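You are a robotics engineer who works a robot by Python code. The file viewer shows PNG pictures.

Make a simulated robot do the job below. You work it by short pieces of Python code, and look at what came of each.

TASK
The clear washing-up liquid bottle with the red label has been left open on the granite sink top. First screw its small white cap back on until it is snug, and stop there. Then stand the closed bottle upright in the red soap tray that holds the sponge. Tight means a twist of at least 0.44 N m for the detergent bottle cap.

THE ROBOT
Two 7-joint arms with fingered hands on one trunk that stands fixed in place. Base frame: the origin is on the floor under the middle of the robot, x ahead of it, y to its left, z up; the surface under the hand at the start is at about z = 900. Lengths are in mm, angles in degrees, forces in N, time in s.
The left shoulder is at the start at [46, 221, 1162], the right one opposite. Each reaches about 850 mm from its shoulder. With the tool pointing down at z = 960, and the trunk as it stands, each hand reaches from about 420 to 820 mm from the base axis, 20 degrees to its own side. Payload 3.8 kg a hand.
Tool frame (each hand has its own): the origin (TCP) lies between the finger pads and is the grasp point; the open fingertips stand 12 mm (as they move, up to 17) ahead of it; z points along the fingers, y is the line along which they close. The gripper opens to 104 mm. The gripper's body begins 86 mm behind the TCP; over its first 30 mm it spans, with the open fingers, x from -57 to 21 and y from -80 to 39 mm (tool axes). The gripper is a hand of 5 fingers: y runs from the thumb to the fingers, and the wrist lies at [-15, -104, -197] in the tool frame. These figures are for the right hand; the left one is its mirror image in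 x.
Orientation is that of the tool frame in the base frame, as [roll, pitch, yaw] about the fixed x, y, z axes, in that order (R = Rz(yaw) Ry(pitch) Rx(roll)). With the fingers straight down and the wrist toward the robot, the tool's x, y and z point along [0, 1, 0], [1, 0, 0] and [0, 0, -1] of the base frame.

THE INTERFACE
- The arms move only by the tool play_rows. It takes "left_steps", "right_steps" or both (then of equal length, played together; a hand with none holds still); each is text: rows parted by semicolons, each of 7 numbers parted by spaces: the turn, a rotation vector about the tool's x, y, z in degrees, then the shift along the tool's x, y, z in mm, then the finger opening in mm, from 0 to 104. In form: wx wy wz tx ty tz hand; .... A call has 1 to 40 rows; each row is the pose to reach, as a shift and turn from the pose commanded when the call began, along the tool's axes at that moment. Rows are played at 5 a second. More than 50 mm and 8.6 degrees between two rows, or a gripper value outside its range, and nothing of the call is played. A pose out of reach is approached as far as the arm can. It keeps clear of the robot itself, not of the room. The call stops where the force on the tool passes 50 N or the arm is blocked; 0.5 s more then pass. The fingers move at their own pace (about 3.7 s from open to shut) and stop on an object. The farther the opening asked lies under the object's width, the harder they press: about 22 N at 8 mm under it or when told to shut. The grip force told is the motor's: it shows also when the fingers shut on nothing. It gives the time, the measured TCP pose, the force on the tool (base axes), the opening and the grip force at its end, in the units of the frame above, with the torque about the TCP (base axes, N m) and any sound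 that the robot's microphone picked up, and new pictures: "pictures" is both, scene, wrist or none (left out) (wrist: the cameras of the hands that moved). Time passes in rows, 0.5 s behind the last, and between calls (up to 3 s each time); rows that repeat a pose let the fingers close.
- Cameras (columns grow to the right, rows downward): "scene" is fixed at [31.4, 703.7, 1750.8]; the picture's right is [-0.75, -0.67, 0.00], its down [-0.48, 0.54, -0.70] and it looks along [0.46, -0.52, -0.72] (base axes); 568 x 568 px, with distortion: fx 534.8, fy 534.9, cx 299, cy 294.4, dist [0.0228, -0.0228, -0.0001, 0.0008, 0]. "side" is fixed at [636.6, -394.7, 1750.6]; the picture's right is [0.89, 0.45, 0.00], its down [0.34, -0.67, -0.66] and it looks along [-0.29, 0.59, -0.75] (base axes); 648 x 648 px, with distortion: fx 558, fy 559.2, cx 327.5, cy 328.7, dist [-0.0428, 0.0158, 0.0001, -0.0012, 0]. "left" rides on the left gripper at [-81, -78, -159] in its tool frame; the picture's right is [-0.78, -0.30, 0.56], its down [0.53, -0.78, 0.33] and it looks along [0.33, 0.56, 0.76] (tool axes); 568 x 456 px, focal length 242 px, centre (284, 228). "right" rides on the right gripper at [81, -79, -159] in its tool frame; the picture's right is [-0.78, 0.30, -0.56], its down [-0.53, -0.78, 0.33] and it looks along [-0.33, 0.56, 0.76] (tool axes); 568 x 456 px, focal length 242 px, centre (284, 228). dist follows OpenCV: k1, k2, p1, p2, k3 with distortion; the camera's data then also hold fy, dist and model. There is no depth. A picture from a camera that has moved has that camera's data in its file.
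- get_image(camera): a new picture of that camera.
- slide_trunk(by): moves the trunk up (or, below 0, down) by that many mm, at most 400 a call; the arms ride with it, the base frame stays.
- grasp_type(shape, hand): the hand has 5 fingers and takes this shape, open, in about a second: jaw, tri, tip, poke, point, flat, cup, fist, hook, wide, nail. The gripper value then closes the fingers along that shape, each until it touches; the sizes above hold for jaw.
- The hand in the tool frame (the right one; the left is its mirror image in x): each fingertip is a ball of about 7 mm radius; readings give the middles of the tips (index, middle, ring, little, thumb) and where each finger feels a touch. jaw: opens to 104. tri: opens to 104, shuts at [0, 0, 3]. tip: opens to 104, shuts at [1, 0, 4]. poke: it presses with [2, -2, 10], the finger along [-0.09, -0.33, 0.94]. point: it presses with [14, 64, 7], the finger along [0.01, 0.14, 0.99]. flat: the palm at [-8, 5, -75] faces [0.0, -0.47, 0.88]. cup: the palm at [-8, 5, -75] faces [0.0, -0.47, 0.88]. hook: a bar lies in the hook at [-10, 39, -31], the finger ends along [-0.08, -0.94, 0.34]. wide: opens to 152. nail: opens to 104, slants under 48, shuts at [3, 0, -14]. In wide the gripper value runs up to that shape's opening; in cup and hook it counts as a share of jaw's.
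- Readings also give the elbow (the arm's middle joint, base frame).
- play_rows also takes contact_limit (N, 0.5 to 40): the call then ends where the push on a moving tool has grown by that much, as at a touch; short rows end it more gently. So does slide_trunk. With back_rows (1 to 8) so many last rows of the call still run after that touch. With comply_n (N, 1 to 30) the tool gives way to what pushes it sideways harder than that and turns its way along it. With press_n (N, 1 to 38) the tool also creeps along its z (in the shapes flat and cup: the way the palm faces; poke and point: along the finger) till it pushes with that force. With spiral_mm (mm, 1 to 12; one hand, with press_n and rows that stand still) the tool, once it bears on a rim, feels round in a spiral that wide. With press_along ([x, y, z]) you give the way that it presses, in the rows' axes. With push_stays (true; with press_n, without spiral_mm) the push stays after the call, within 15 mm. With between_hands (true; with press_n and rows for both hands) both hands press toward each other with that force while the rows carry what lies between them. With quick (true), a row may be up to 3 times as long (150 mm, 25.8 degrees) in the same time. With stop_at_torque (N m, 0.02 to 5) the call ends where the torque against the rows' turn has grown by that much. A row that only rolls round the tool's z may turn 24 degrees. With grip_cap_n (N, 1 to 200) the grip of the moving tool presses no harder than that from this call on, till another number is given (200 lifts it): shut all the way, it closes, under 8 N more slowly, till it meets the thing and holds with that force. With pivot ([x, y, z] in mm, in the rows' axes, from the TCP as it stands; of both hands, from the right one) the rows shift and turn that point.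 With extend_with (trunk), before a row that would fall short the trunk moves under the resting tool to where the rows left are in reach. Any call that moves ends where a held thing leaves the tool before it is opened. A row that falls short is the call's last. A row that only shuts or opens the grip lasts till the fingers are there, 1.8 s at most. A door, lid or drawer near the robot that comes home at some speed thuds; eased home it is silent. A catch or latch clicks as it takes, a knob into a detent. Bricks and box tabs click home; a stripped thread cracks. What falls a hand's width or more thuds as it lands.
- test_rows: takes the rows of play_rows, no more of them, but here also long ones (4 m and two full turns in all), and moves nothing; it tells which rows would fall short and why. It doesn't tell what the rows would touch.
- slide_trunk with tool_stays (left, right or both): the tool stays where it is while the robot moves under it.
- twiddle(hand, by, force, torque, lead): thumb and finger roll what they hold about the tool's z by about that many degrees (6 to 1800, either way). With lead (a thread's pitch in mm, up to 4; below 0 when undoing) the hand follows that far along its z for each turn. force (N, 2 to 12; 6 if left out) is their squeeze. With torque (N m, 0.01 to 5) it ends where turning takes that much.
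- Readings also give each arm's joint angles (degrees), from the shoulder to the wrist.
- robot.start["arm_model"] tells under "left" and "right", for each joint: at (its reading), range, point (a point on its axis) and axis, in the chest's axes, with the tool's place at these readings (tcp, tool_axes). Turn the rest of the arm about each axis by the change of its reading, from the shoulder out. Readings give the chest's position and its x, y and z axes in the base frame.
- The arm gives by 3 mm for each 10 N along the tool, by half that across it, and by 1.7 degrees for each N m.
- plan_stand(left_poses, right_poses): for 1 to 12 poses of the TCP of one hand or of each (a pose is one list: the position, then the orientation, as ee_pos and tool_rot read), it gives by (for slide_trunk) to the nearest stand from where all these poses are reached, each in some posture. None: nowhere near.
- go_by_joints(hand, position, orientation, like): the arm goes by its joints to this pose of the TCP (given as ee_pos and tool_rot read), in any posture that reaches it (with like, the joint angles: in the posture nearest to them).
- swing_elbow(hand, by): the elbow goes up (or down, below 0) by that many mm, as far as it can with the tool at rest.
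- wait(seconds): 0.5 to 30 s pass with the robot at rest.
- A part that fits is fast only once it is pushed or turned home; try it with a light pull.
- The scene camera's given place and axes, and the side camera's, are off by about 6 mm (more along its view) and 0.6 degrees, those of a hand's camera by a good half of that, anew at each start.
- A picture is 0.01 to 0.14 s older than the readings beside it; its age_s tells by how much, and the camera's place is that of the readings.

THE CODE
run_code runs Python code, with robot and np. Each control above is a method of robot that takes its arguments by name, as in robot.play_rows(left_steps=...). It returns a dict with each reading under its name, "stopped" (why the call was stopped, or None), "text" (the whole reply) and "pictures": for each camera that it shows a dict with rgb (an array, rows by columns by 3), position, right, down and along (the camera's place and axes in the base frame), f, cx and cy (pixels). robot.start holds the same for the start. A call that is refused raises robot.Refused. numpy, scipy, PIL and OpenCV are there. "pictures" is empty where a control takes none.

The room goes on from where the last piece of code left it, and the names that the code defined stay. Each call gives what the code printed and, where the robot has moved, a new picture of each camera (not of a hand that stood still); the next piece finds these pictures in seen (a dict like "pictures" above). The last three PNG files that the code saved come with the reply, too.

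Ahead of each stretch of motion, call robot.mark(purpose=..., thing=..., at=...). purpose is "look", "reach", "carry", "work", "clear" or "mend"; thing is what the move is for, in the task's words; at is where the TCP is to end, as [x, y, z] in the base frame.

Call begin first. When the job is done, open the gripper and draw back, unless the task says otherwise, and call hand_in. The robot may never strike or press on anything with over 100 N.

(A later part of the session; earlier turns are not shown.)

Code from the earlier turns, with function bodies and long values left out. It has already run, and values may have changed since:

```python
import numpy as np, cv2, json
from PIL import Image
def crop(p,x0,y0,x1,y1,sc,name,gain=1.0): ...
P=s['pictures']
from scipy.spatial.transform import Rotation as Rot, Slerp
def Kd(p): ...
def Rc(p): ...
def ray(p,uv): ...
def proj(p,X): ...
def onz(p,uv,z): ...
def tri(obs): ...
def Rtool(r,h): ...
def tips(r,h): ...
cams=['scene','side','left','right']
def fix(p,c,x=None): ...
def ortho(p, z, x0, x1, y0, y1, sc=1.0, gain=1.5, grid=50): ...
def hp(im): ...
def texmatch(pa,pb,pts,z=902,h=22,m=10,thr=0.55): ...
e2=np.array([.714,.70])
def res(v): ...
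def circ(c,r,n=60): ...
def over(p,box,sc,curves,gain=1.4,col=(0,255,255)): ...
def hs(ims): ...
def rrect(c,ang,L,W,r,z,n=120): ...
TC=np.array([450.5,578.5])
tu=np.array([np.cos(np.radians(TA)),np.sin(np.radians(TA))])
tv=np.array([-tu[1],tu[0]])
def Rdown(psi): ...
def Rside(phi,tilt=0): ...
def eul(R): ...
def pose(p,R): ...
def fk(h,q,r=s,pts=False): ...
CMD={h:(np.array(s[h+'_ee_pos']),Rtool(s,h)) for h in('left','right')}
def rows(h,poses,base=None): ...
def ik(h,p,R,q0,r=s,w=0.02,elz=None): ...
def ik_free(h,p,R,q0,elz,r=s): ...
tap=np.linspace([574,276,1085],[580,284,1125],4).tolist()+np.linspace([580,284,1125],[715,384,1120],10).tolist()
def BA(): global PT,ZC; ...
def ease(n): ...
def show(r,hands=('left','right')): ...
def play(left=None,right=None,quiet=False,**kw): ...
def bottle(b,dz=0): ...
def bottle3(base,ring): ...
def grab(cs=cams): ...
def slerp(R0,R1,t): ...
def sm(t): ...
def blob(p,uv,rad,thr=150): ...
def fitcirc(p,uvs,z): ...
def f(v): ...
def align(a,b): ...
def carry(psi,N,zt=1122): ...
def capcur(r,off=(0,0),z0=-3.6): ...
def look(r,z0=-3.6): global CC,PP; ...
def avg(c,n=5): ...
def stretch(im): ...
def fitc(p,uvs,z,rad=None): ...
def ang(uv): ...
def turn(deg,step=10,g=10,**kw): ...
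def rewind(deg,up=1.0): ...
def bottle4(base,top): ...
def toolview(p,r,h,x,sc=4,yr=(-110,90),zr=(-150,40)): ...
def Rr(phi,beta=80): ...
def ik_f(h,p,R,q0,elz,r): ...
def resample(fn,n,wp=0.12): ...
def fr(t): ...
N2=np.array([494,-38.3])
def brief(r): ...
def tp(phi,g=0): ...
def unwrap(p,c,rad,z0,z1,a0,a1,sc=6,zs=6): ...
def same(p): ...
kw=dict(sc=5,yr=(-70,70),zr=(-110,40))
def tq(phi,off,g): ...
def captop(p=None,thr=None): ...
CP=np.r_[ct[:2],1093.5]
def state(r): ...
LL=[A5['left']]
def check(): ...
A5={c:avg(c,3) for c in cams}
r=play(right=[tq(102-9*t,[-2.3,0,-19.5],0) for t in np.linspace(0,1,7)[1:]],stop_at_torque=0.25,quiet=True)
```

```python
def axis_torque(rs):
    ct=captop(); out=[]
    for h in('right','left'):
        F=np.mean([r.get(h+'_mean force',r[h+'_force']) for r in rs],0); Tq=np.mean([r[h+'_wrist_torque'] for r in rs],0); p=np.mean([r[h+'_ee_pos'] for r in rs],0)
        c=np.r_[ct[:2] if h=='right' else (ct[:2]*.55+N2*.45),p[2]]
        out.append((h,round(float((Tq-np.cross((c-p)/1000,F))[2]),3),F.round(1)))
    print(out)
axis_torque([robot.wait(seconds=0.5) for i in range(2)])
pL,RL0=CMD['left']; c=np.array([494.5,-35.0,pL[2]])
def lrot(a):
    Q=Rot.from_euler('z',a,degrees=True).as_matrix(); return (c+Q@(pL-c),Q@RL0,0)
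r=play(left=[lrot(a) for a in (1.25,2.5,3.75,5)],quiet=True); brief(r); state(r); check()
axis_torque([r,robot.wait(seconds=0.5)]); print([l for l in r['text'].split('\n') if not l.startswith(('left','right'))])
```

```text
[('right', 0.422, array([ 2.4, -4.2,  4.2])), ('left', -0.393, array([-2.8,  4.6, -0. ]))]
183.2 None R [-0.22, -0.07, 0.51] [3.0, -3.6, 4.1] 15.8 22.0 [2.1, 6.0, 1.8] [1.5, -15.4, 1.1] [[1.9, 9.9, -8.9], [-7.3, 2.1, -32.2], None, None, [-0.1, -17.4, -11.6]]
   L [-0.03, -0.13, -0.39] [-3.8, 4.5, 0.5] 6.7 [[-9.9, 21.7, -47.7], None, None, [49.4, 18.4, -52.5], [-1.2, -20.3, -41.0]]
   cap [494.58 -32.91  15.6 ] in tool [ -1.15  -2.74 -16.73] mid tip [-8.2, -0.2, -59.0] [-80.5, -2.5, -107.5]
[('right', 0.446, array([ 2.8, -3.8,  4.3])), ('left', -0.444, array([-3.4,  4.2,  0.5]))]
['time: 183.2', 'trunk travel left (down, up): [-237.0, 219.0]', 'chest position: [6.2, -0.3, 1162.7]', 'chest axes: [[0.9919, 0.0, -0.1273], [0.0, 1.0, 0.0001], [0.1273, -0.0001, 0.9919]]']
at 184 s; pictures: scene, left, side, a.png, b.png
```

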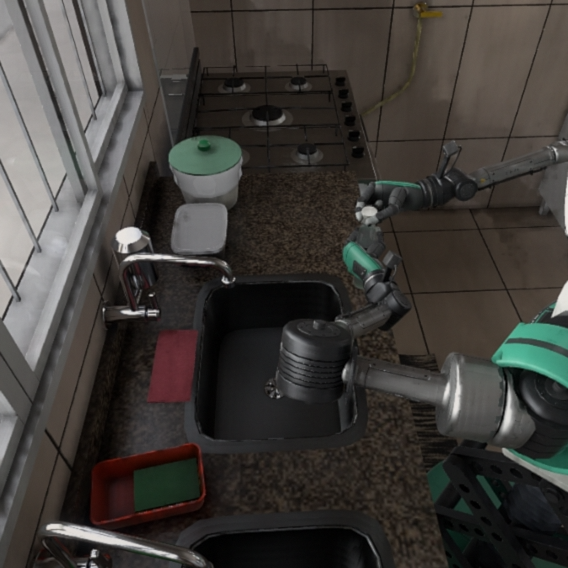

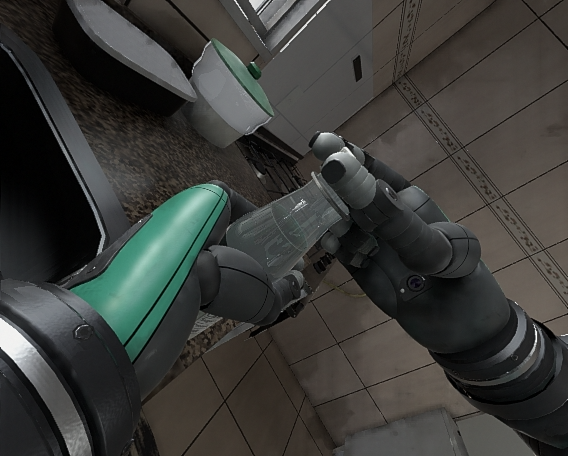

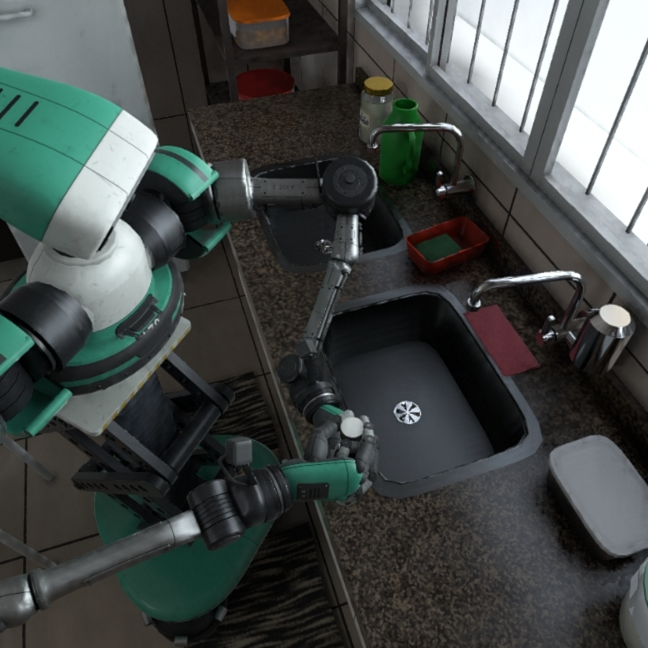

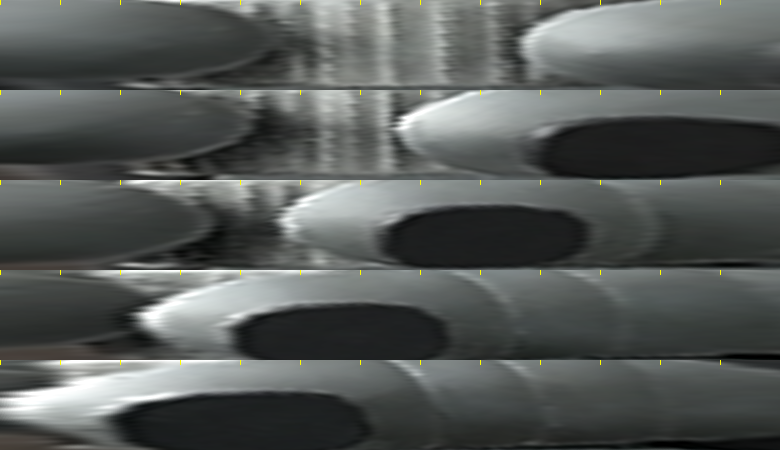

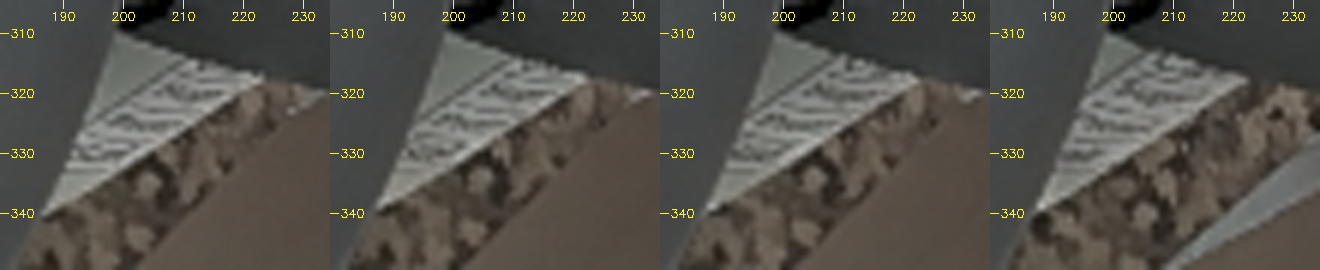

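```python
pL2,RL5=CMD['left']
ts=[0,0.1,.3,.55,.8,1]
pr=[(tq(93-8*t,[-2.3,0,-19.5],0)[0]+[0,0,-3*min(1,(i+1)/2)],Rr(93-8*t),0) for i,t in enumerate(ts)]
pl=[(pL2+[0,0,-1.5*min(1,(i+1)/2)],RL5,0) for i in range(len(ts))]
t=robot.test_rows(left_steps=rows('left',pl),right_steps=rows('right',pr))['text']; print(t[:200])
if 'every row' in t:
    r=play(left=pl,right=pr,quiet=True); brief(r); state(r); check(); print(r['right_tool_rot'],r['right_joint angles'])
    axis_torque([r]); axis_torque([robot.wait(seconds=0.5)]); print([l for l in r['text'].split('\n') if not l.startswith(('left','right'))])
```

```text
every row is in reach
left fingertips at the last pose, as now bent (base frame): [[515.0, -83.0, 1022.0], [511.0, -83.0, 1004.0], [514.0, -82.0, 987.0], [516.0, -66.0, 973.0], [503.0, -86.0, 1016.0]]
188.9 None R [-0.36, -0.09, 0.58] [2.6, -1.5, 9.1] 15.7 21.7 [2.0, 4.8, 2.1] [2.2, -15.8, 1.5] [[2.0, 10.1, -9.9], [-7.8, 2.4, -31.8], None, None, [1.5, -17.1, -12.2]]
   L [0.29, -0.19, -0.43] [-2.1, 1.3, 3.6] 6.4 [[-9.9, 21.7, -47.7], None, None, [48.6, 18.1, -55.3], [-1.8, -21.6, -42.1]]
   cap [494.73 -35.88  15.75] in tool [ -1.09  -3.48 -17.77] mid tip [-8.2, -0.2, -59.0] [-43.6, -18.3, -136.0]
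[177.1, -79.6, 88.7] [127.3, 57.9, -132.4, 125.1, -43.6, -18.3, -136.0]
[('right', 0.53, array([ 2.6, -1.5,  9.1])), ('left', -0.509, array([-2.1,  1.3,  3.6]))]
[('right', 0.522, array([ 2.5, -1.1,  8.7])), ('left', -0.454, array([-1.7,  0.4,  3. ]))]
['time: 188.9', 'trunk travel left (down, up): [-237.0, 219.0]', 'chest position: [4.9, -0.6, 1167.1]', 'chest axes: [[0.9923, 0.0, -0.1237], [0.0, 1.0, 0.0001], [0.1237, -0.0001, 0.9923]]']
at 190 s; pictures: scene, right, side, a.png, b.png
```

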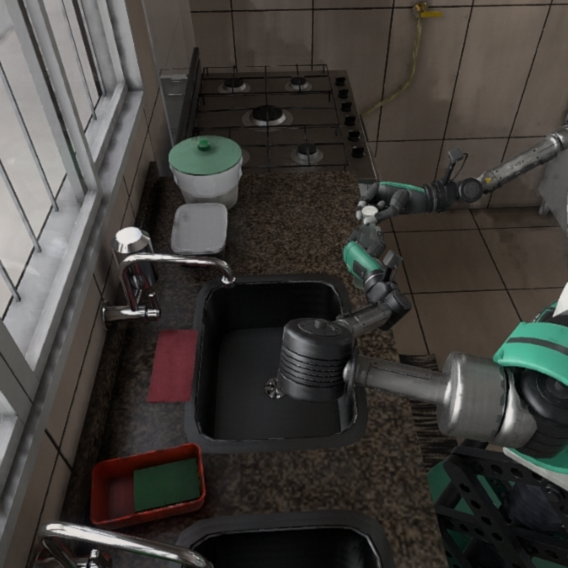

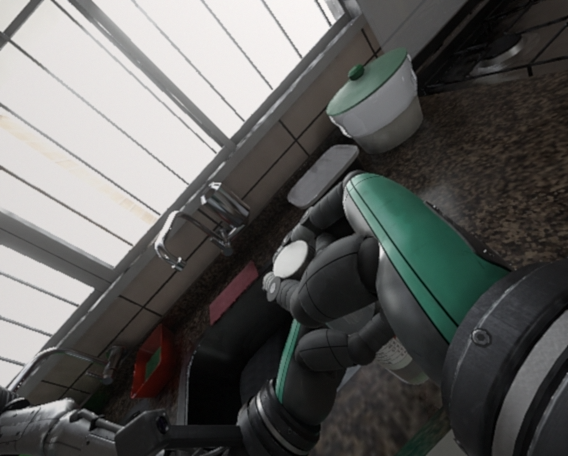

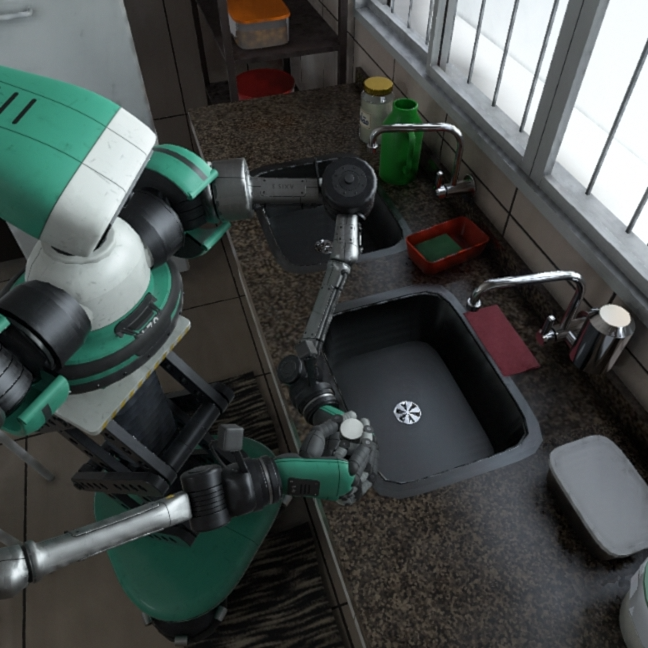

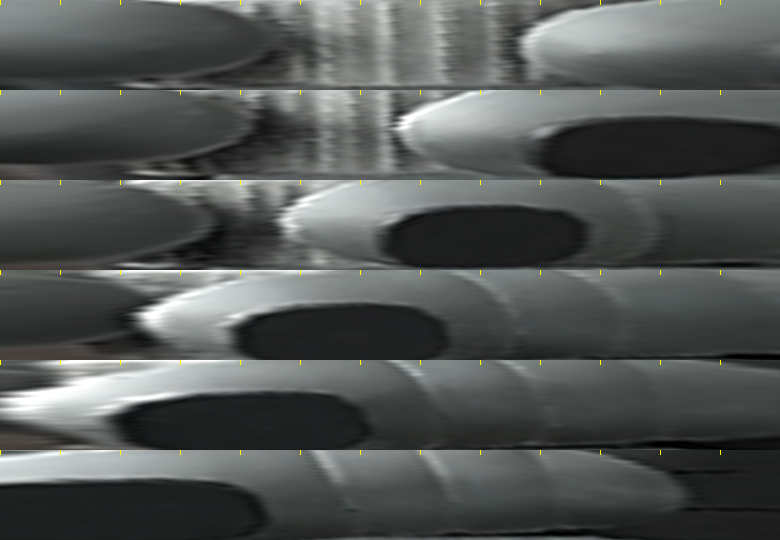

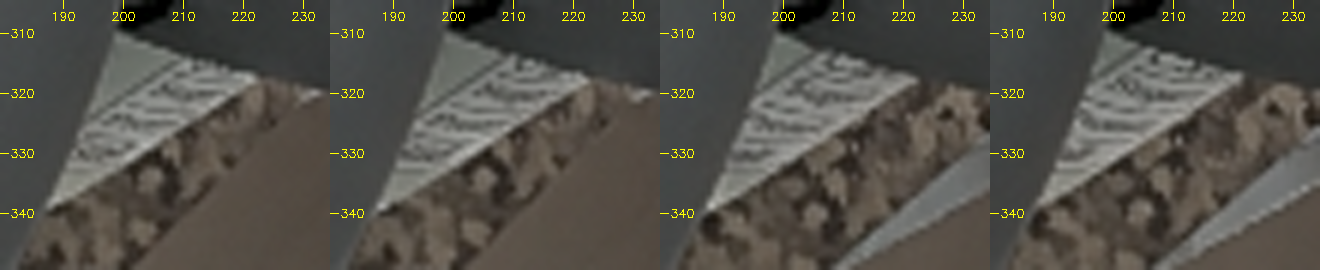

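```python
ts=[.25,.5,.75,1]
pr=[(tq(85-5*t,[-2.3,0,-20.5],0)[0]+[0,0,-3-1.5*t],Rr(85-5*t),0) for t in ts]
r=play(right=pr,stop_at_torque=0.12,quiet=True); brief(r); state(r); print(r['right_tool_rot'],r['right_joint angles'])
axis_torque([r]); axis_torque([robot.wait(seconds=0.5)]); print([l for l in r['text'].split('\n') if not l.startswith(('left','right'))])
A6={c:avg(c,3) for c in cams}
Image.fromarray(crop(A6['left'],270,120,420,280,6,None,1.4)).save('a.png')
```

```text
194.2 None R [-0.37, -0.04, 0.55] [1.9, -2.6, 11.6] 15.7 21.5 [2.0, 4.8, 2.1] [2.2, -15.8, 1.5] [[2.9, 9.6, -9.1], [-8.0, 4.6, -31.7], None, None, [2.6, -15.8, -10.8]]
   L [0.21, -0.22, -0.49] [0.3, 1.0, 2.3] 7.0 [[-9.9, 21.0, -46.7], None, None, [50.1, 17.9, -54.6], [-1.2, -22.4, -42.4]]
   cap [496.13 -33.93  15.63] in tool [ -1.05  -2.05 -19.54] mid tip [-8.2, -0.2, -59.0] [-32.2, -25.9, -143.9]
[176.7, -79.8, 84.0] [130.8, 55.5, -135.9, 127.9, -32.2, -25.9, -143.9]
[('right', 0.5, array([ 1.9, -2.6, 11.6])), ('left', -0.461, array([0.3, 1. , 2.3]))]
[('right', 0.514, array([ 1.5, -1.5, 11.3])), ('left', -0.511, array([-0.3,  0.8,  3. ]))]
['time: 194.2', 'trunk travel left (down, up): [-237.0, 219.0]', 'chest position: [5.7, 0.0, 1165.3]', 'chest axes: [[0.992, 0.0, -0.126], [0.0, 1.0, -0.0001], [0.126, 0.0001, 0.992]]']
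at 196 s; pictures: scene, right, side, a.png
```

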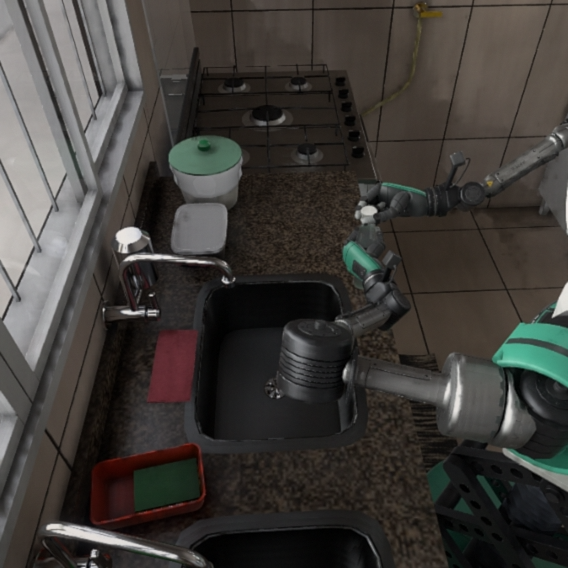

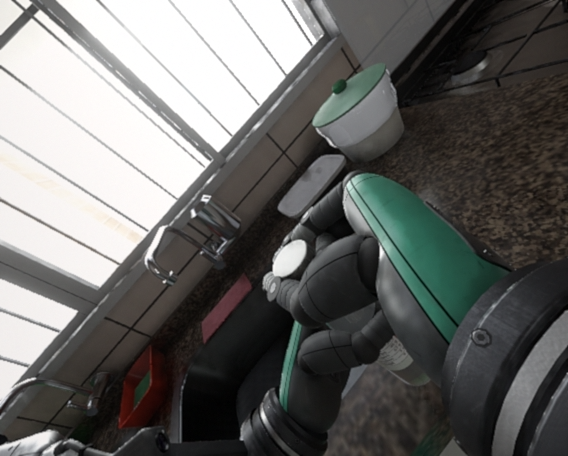

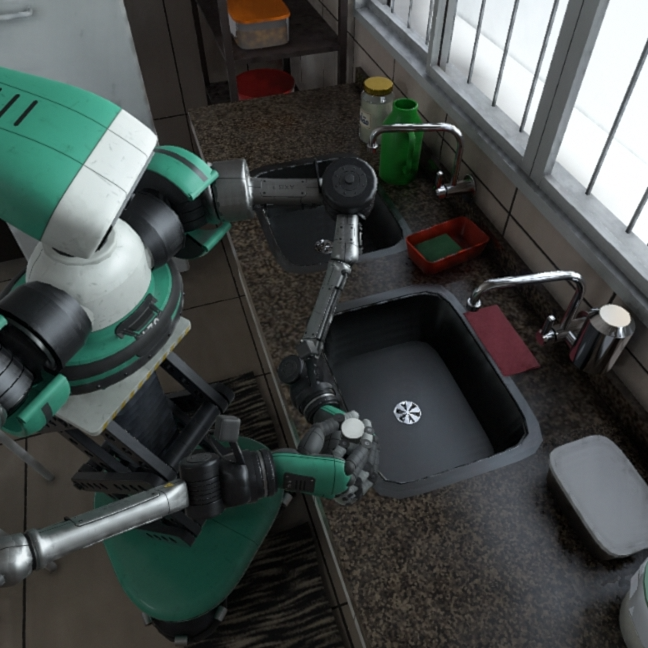

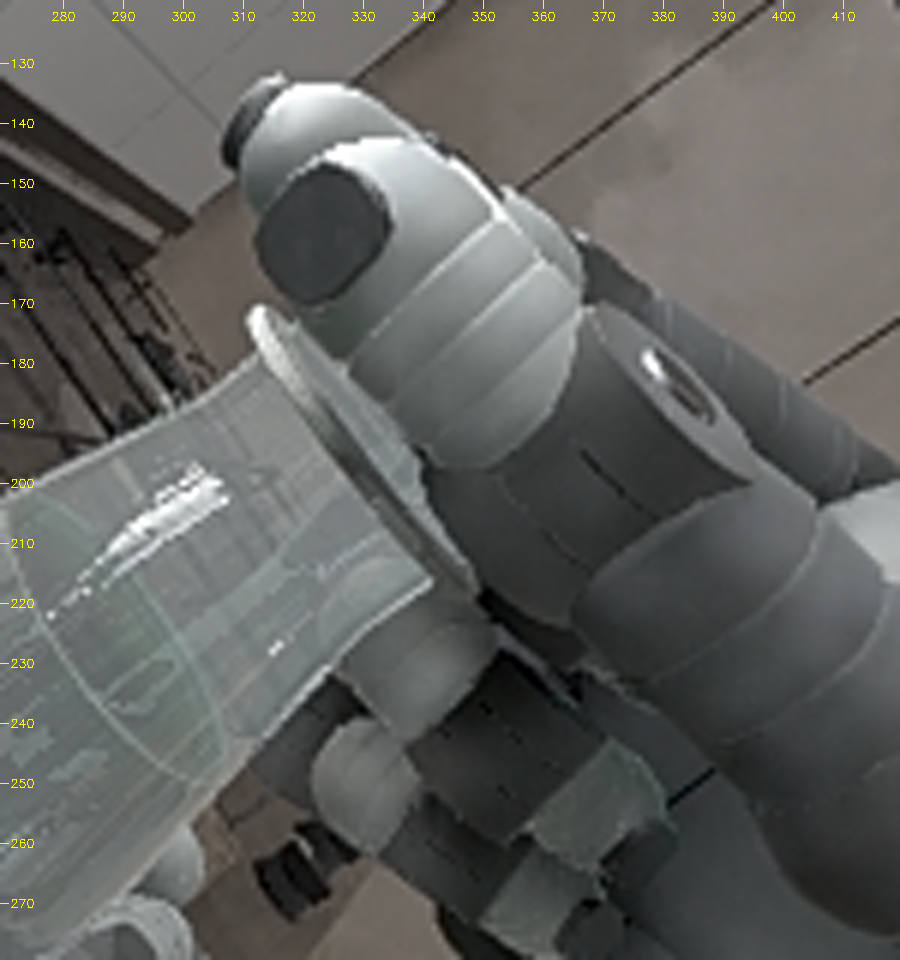

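```python
zs=[-19,-17.5,-14.5,-11,-8,-5,0,14,38,70,100,120,130]
pr=[]
for i,z in enumerate(zs):
    p,R,g=tq(80,[-2.3,0,z],104); u=max(0,z-14)/116
    pr.append((p+[30*u,0,15*u-(1.5 if i==0 else 0)],R,104))
t=robot.test_rows(right_steps=rows('right',pr))['text']; print(t[:100])
robot.mark(purpose='clear',thing='small white cap',at=[float(a) for a in pr[-1][0]])
r=play(right=pr); r16=r; brief(r)
A7={c:avg(c,3) for c in cams}; ct=captop(A7['side']); print(ct)
cur=bottle4(np.r_[N2,900.5],np.r_[ct[:2],1101])
Image.fromarray(over(A7['left'],(130,130,420,400),4,cur)).save('a.png')
Image.fromarray(hs([over(A7['side'],(305,400,400,525),7,cur),over(A7['scene'],(335,190,405,300),8,cur)])).save('b.png')
Image.fromarray(hs([over(A7['right'],(170,230,380,420),5,cur)])).save('c.png')
```

```text
every row is in reach
right fingertips at the last pose, as now bent (base frame): [[512.0, -160.0, 
t 201.7 stopped: None
right_ee_pos: [505.5, -160.6, 1131.8]
right_tool_rot: [179.8, -80.1, 80.2]
right_force: [0.0, -0.3, 0.1]
right_wrist_torque: [0.01, 0.0, -0.01]
right_gripper_width: 90.4
right_grip_force: 0.0
right_shape: tip
right_fingertips: [[-0.1, 57.9, 2.5], [-9.1, -3.7, -48.1], [-24.9, -6.8, -55.3], [-35.9, -7.6, -61.8], [0.2, -59.3, 1.6]]
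right_joint angles: [143.4, 86.2, -138.7, 124.6, -36.9, 6.8, -148.9]
right_elbow: [90.6, -510.4, 1173.9]
right joints allow a turn about the tool's z of: [0.0, 0.0]
chest position: [7.2, -1.1, 1164.0]
201.7 None R [0.01, 0.0, -0.01] [0.0, -0.3, 0.1] 90.4 0.0 [-0.1, 57.9, 2.5] [0.2, -59.3, 1.6] None
   L [0.29, -0.08, -0.06] [0.2, 0.7, 4.6] 6.6 [[-10.1, 22.0, -48.5], None, None, [50.9, 17.9, -53.6], [-1.6, -20.6, -41.7]]
[497.91 -32.79  15.74]
at 202 s; pictures: scene, right, side, a.png, b.png, c.png
```

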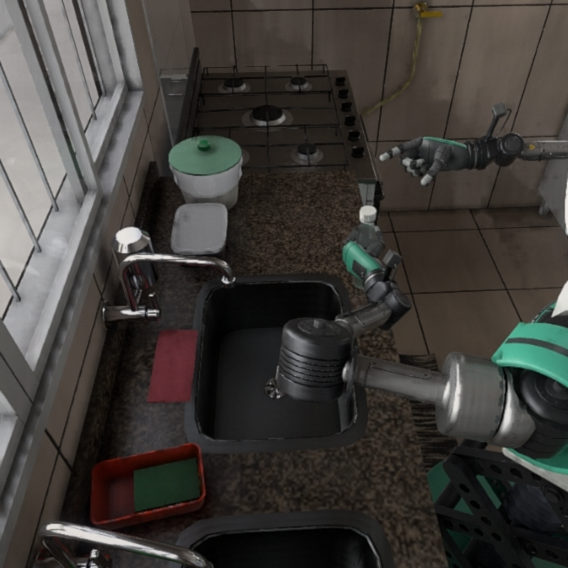

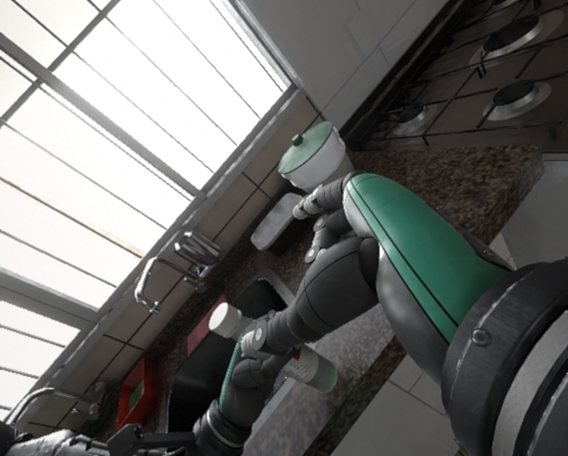

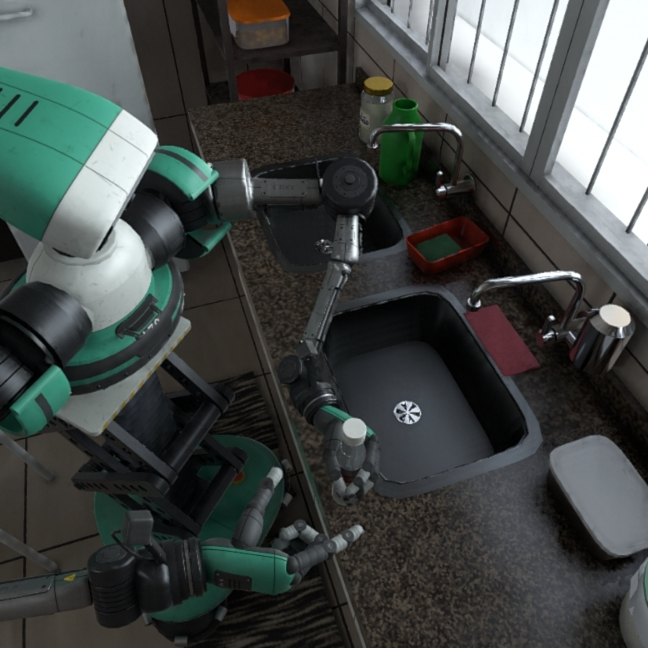

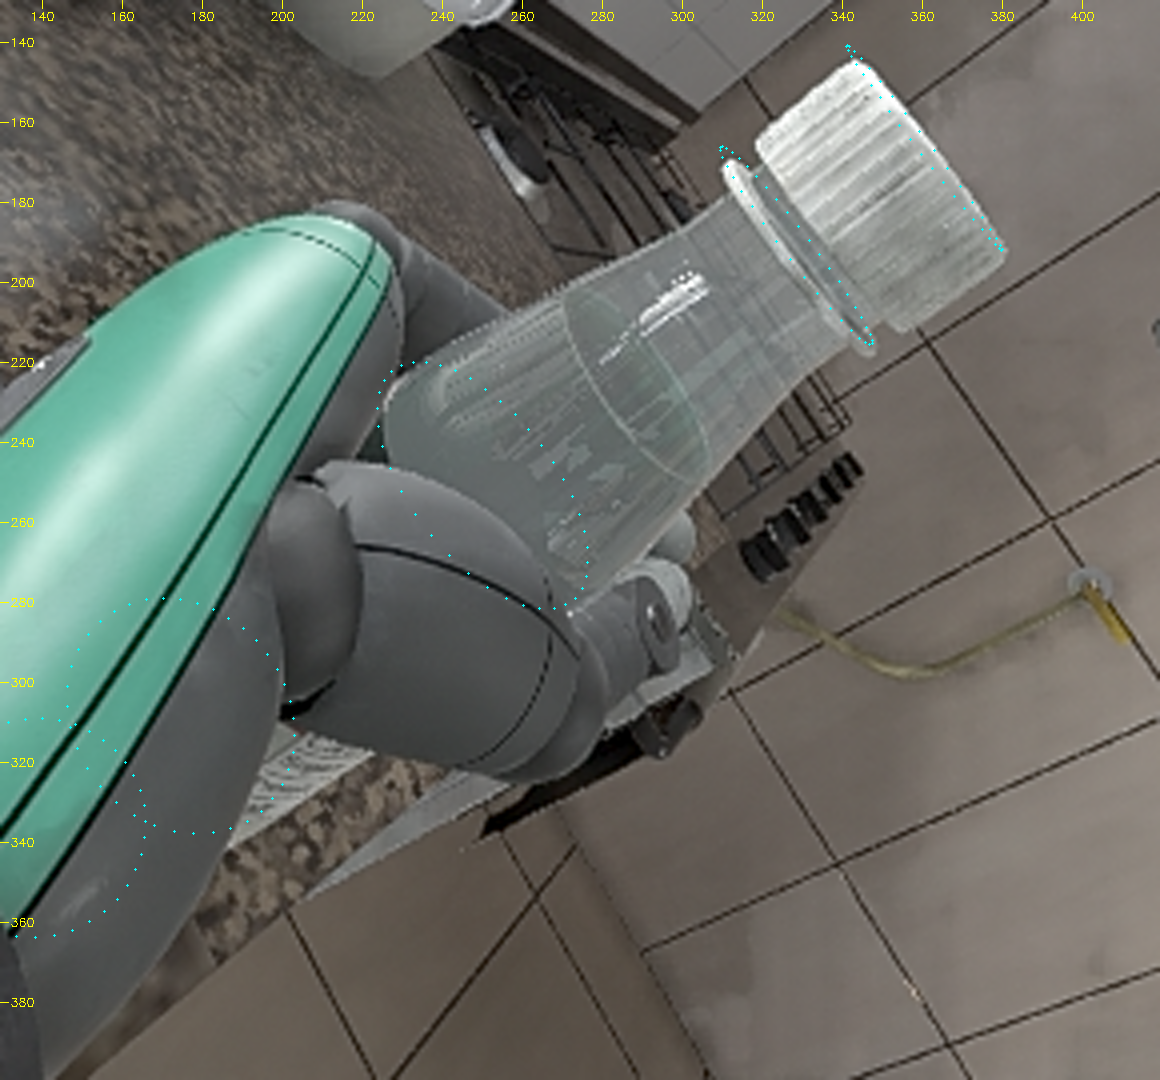

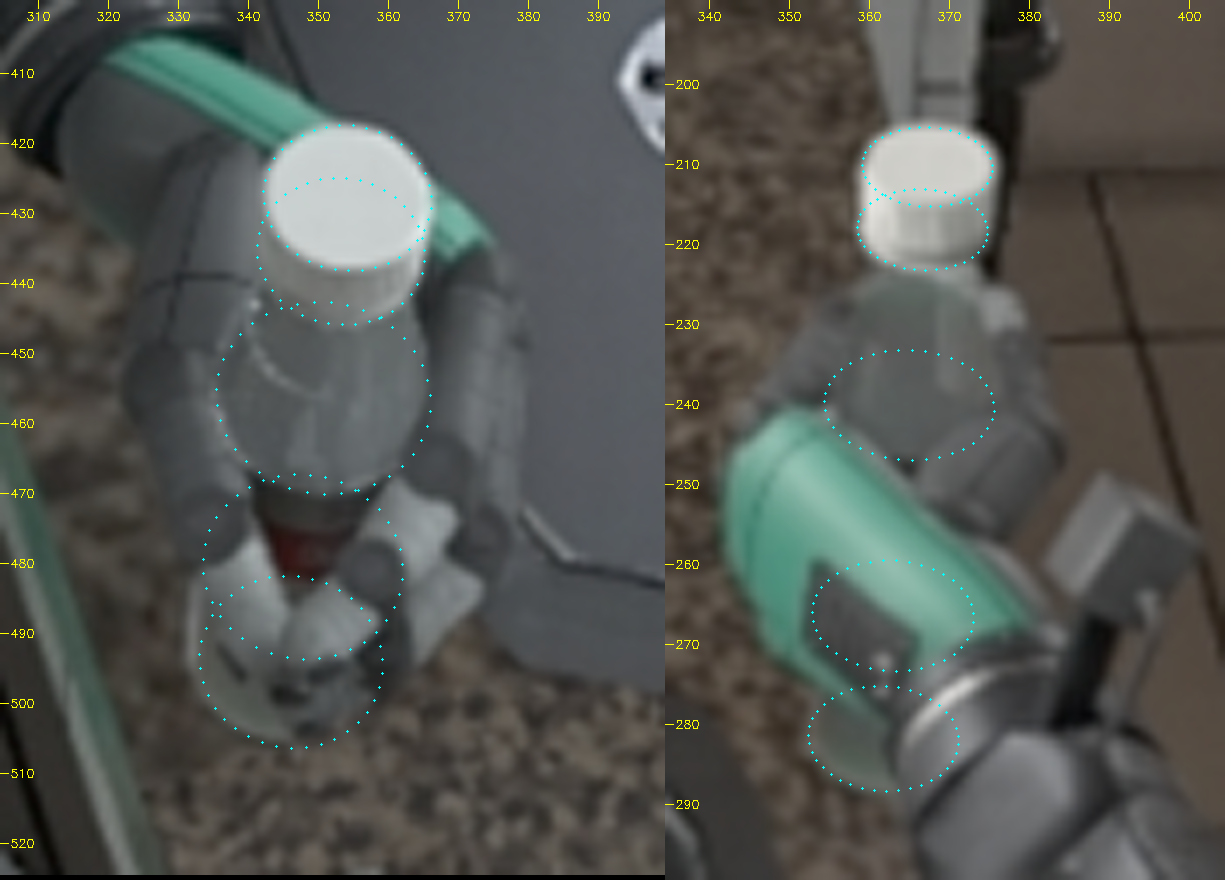

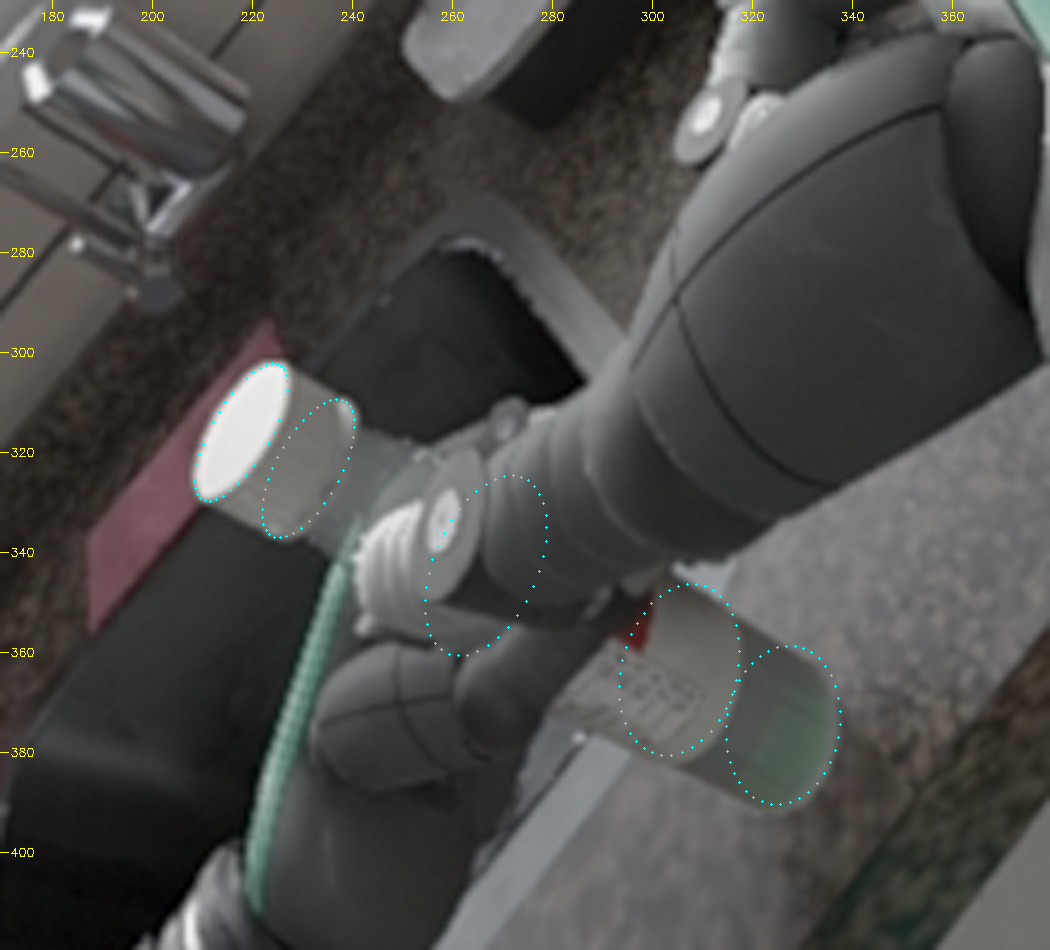

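```python
S,D=A7['scene'],A7['side']
Image.fromarray(crop(D,355,100,560,290,6,None,1.5)).save('a.png')
Image.fromarray(crop(S,0,380,220,568,6,None,1.6)).save('b.png')
def trayview(p,z,sc=5):
    M=np.array([[*tu,0],[*tv,0],[0,0,1.]]); q=dict(p)
    q['position']=M@(p['position']-np.r_[TC,0]); q['right'],q['down'],q['along']=[M@p[k] for k in('right','down','along')]
    return ortho(q,z,-10,110,-60,60,sc,gain=1.9,grid=10)
Image.fromarray(hs([trayview(S,902,4),trayview(D,902,4),trayview(fix(P['left'],'left'),902,4)])).save('c.png')
for n in('spA','spB'): print(n,(PT[n][:2]-TC)@tu,(PT[n][:2]-TC)@tv,PT[n][2])
```

```text
spA 23.60375511198164 -33.24149535699524 929.7914989126223
spB 23.188005771183967 34.74561817063711 928.9651414602846
at 202 s; pictures: a.png, b.png, c.png
```

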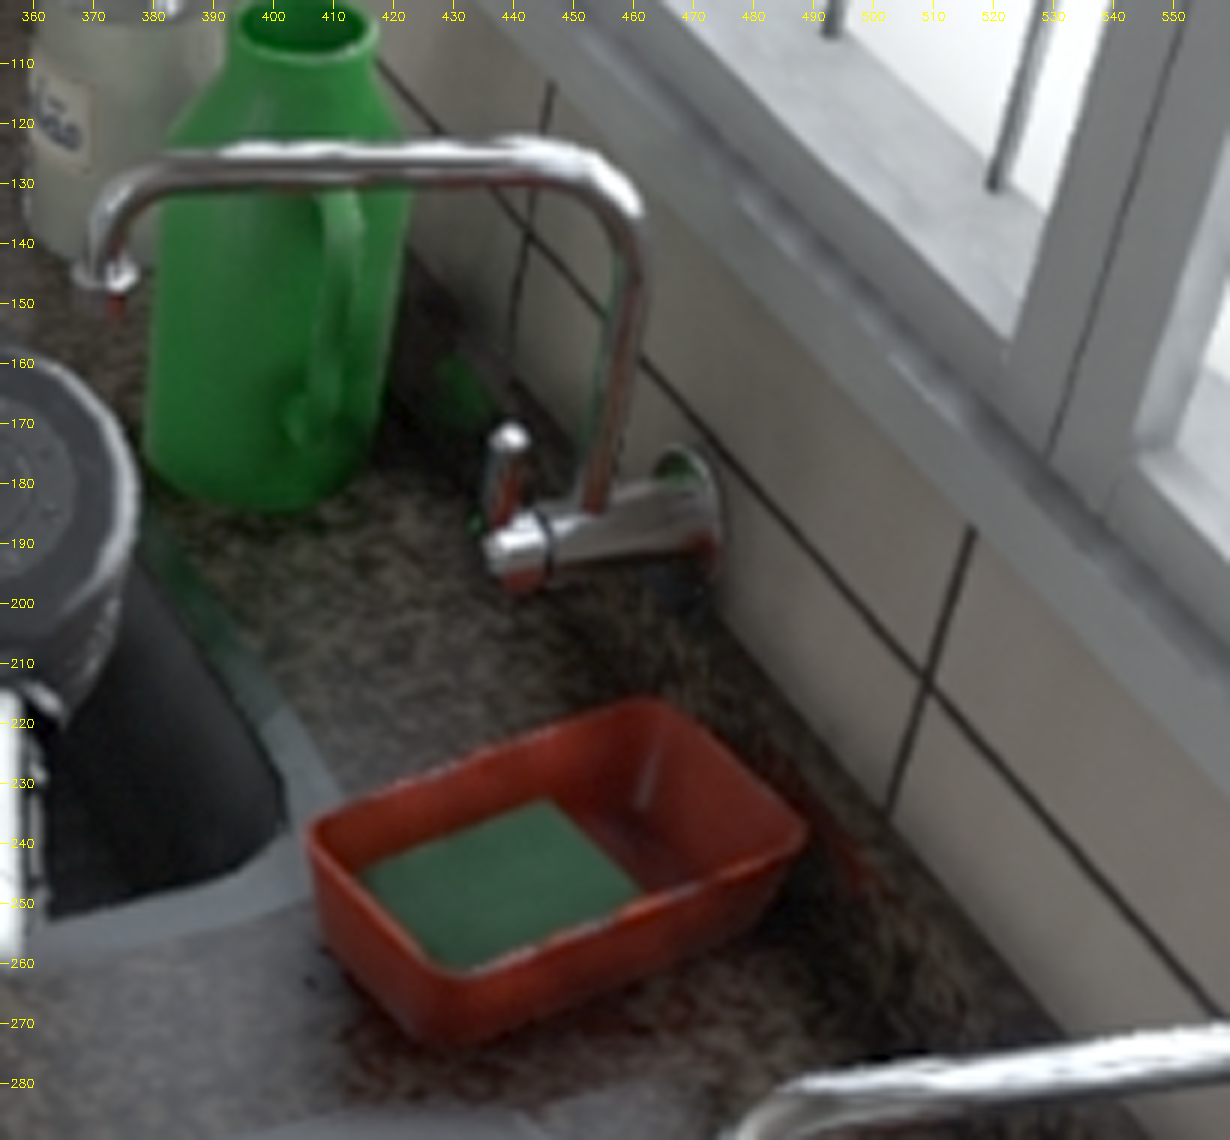

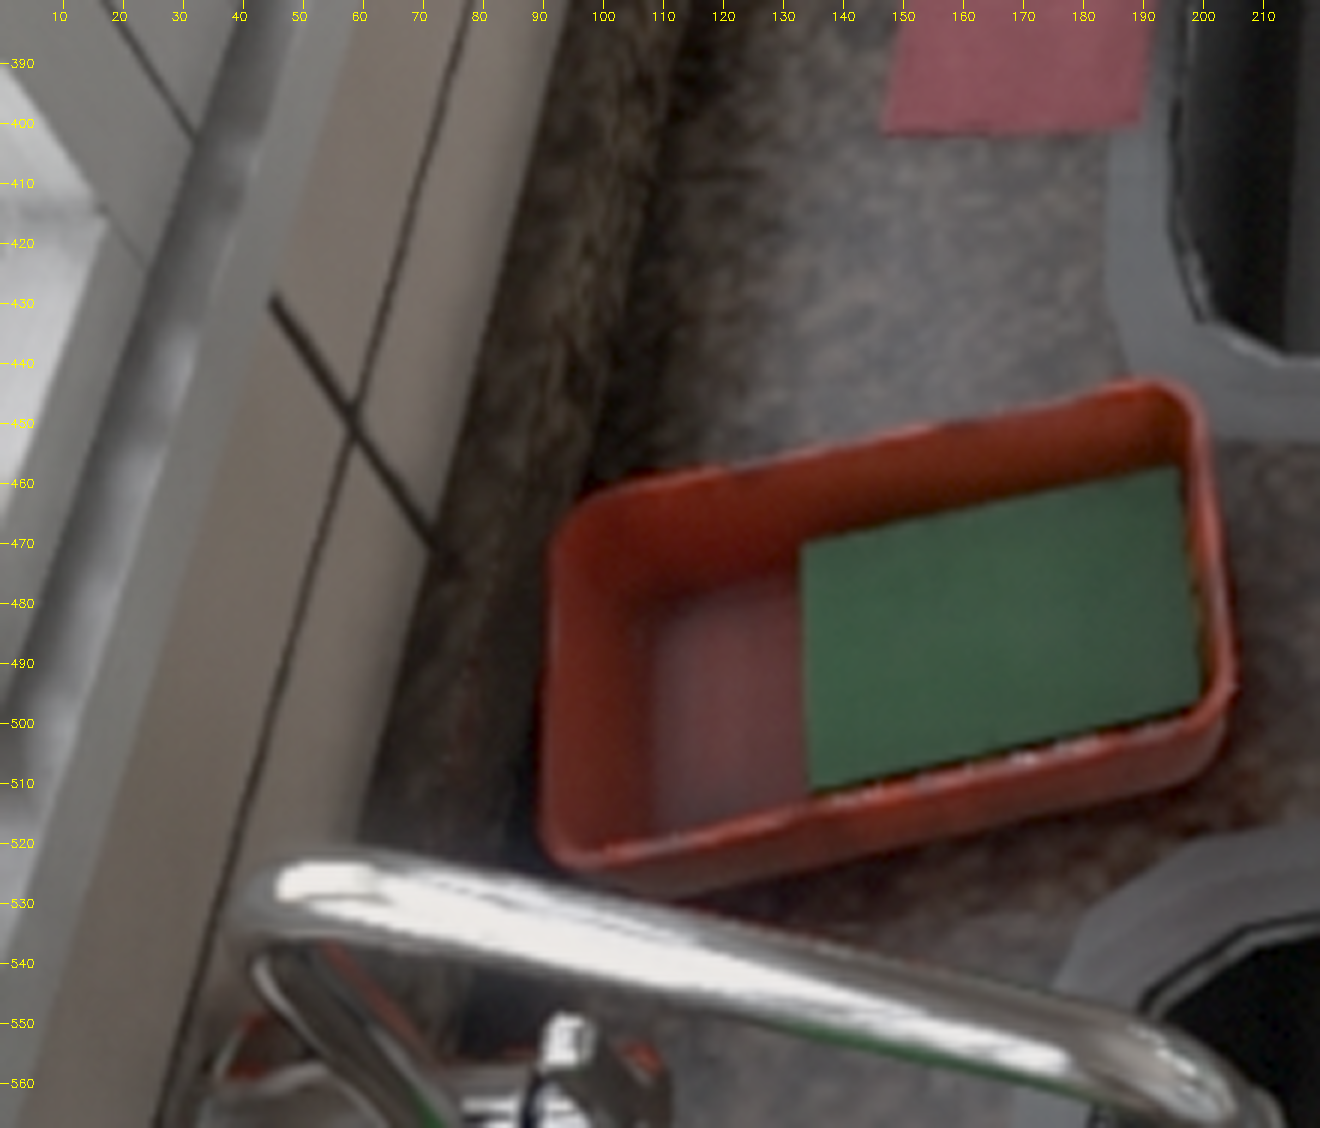

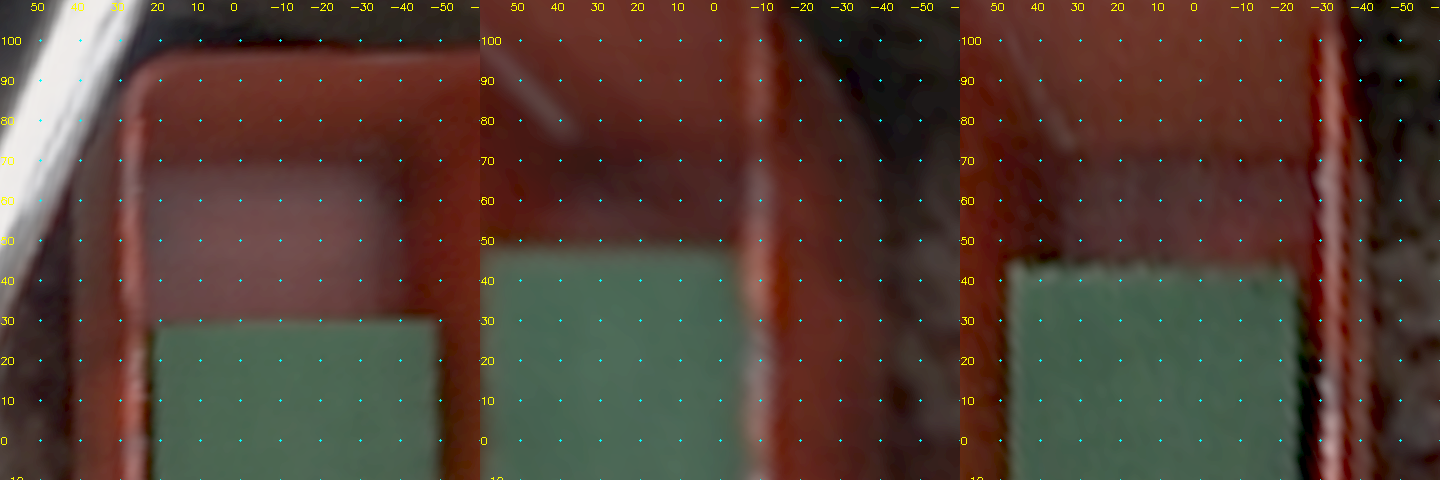

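```python
for n,a,b in[('cross',(58.3,449.5),(508.8,213.2)),('top',(45,428.8),(516.5,187.5)),('bot',(73,471.5),(502.5,236)),('frame',(32.5,403),(529,176)),('lever',(94,553),(439.3,172.3)),('body',(106,566),(438,193)),('bend',(47,531),(457,130))]:
    X,e=tri([(S,a),(D,b)]); print(n,X,round(X[:2]@e2,1),e)
TB=TC+48.5*tu; print(TB,TB@e2)
pL=np.array(r16['left_ee_pos']); RLm=Rtool(r16,'left'); print(pL,CMD['left'][0])
bl=RLm.T@(np.array([492.5,-38,900.5])-pL); tl=RLm.T@(np.array([497.5,-33,1101])-pL); print(bl,tl)
axl=(tl-bl)/np.linalg.norm(tl-bl)
def hold(b,phi):
    R=Rside(phi); R=align(R@axl,[0,0,1])@R; return np.array(b)-R@bl,R
from scipy.interpolate import PchipInterpolator
PH=22
W=np.array([[492.5,-38,900.5,-73],[491,-30,918,-72],[482,80,925,-55],[472,210,925,-36],[462,330,938,-18],[460,440,972,-2],[468,550,978,14],[TB[0],TB[1],968,PH]])
d=np.r_[0,np.cumsum(np.linalg.norm(np.diff(W[:,:3],axis=0),axis=1))]; sp=PchipInterpolator(d,W)
n=24; v=np.ones(n); v[:4]=[.2,.4,.65,.9]; v[-5:]=[.9,.75,.55,.35,.15]; u=np.cumsum(v)/v.sum()*d[-1]
pl=[(*hold(w[:3],w[3]),0) for w in sp(u)]
down=hold(np.r_[TB,902],PH)
out=[(*down,0),(down[0]-90*Rside(PH)[:,2]+[0,0,10],down[1],60),(down[0]-130*Rside(PH)[:,2]+[0,-30,60],down[1],60)]
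print(robot.test_rows(left_steps=rows('left',pl+out))['text'])
q=r16['left_joint angles']
hl=np.array([[-14,0,10],[-14,30,-10],[-14,42,-40],[-10,-40,-30],[-81,-78,-159],list(tl)])
for p,R,g in pl+out:
    q,e,o=ik('left',p,R,q,r16); Wp=p+hl@R.T
    print(p.round(0),q.round(0),round(e,1),o[3].round(0),np.linalg.norm(Wp[:,None]-np.array(tap),axis=2).min().round(0))
```

```text
cross [ 557.3   644.52 1008.38] 849.1 [array([0.3, 0.1]), array([ 0.2, -0.1])]
top [ 556.06  645.26 1072.17] 848.7 [array([-0.9, -0.4]), array([-0.6,  0.3])]
bot [556.03 645.64 942.68] 849.0 [array([-1.4, -0.6]), array([-1. ,  0.4])]
frame [ 574.45  638.39 1110.22] 857.0 [array([-0.2, -0.1]), array([-0.2,  0.1])]
lever [ 380.75  692.62 1028.68] 756.7 [array([0.4, 0.1]), array([ 0.2, -0.1])]
body [383.96 691.88 973.12] 758.5 [array([-1.3, -0.5]), array([-0.8,  0.3])]
bend [ 396.11  716.25 1124.09] 784.2 [array([-1.3, -0.5]), array([-0.7,  0.3])]
[478.66 617.98] 774.3553845015111
[ 511.3  -82.7 1018.1] [ 509.68  -83.07 1016.  ]
[117.75  -5.65 -47.79] [-82.68   2.16 -51.89]
every row is in reach
left fingertips at the last pose, as now bent (base frame): [[403.0, 564.0, 1085.0], [403.0, 560.0, 1068.0], [401.0, 563.0, 1051.0], [386.0, 563.0, 1037.0], [406.0, 553.0, 1079.0]]
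[ 508.  -83. 1025.] [ 104.   33. -124.  119.  148.   57.   33.] 0.0 [ 306.  357. 1174.] 302.0
[ 508.  -77. 1035.] [ 106.   34. -124.  121.  150.   57.   32.] 0.0 [ 302.  363. 1180.] 300.0
[ 508.  -60. 1038.] [ 106.   36. -124.  123.  151.   59.   31.] 0.0 [ 296.  373. 1182.] 289.0
[ 509.  -28. 1040.] [ 107.   41. -126.  126.  152.   63.   29.] 0.0 [ 283.  392. 1183.] 256.0
[ 511.   14. 1042.] [ 108.   46. -127.  130.  153.   67.   28.] 0.0 [ 266.  413. 1183.] 214.0
[ 512.   52. 1042.] [ 109.   51. -129.  133.  153.   70.   26.] 0.0 [ 248.  432. 1181.] 178.0
[ 513.   89. 1042.] [ 109.   56. -131.  135.  153.   72.   25.] 0.0 [ 229.  449. 1179.] 144.0
[ 513.  126. 1042.] [ 110.   61. -132.  137.  152.   73.   24.] 0.0 [ 207.  465. 1176.] 114.0
[ 513.  163. 1042.] [ 111.   66. -134.  138.  152.   74.   23.] 0.0 [ 184.  479. 1172.] 90.0
[ 513.  201. 1042.] [ 112.   72. -135.  138.  152.   75.   22.] 0.0 [ 160.  491. 1167.] 75.0
[ 512.  239. 1045.] [ 113.   77. -135.  139.  152.   75.   20.] 0.0 [ 135.  500. 1162.] 62.0
[ 511.  276. 1049.] [ 114.   83. -135.  139.  153.   74.   18.] 0.0 [ 109.  507. 1156.] 59.0
[ 510.  314. 1055.] [ 115.   87. -134.  138.  154.   74.   16.] 0.0 [  86.  511. 1150.] 66.0
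[ 510.  351. 1064.] [ 116.   92. -133.  138.  156.   73.   14.] 0.0 [  66.  513. 1145.] 90.0
[ 510.  387. 1076.] [ 118.   95. -131.  136.  159.   72.   11.] 0.0 [  48.  513. 1139.] 120.0
[ 510.  424. 1087.] [ 119.   98. -129.  134.  162.   72.    8.] 0.0 [  37.  512. 1135.] 145.0
[ 511.  461. 1091.] [ 133.  102. -139.  131.  163.   72.    4.] 0.1 [  28.  510. 1118.] 170.0
[ 512.  500. 1093.] [ 142.  104. -146.  127.  163.   71.    1.] 1.6 [  25.  507. 1103.] 196.0
[ 515.  538. 1095.] [ 143.  103. -146.  122.  163.   72.    3.] 5.3 [  28.  508. 1106.] 220.0
[ 517.  572. 1095.] [ 143.  102. -146.  117.  163.   72.    4.] 8.8 [  32.  509. 1109.] 243.0
[ 520.  600. 1092.] [ 142.  101. -146.  113.  163.   71.    7.] 11.9 [  38.  510. 1116.] 262.0
[ 522.  620. 1089.] [ 141.   99. -146.  109.  163.   70.    9.] 14.6 [  42.  511. 1121.] 275.0
[ 524.  632. 1086.] [ 140.   98. -146.  107.  163.   70.   11.] 16.6 [  46.  512. 1125.] 279.0
[ 525.  638. 1085.] [ 140.   97. -146.  106.  163.   70.   11.] 17.5 [  48.  512. 1127.] 281.0
[ 525.  638. 1019.] [  7.  84. -21. 100. 163.  73.  18.] 0.3 [  74.  509. 1116.] 279.0
[ 441.  604. 1029.] [  81.  102. -102.  121.  163.   81.   24.] 0.2 [  14.  512. 1162.] 315.0
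[ 404.  559. 1079.] [ 101.  113. -113.  136.  163.   85.   10.] 0.0 [ -40.  500. 1142.] 296.0
at 205 s; pictures: scene, side
```

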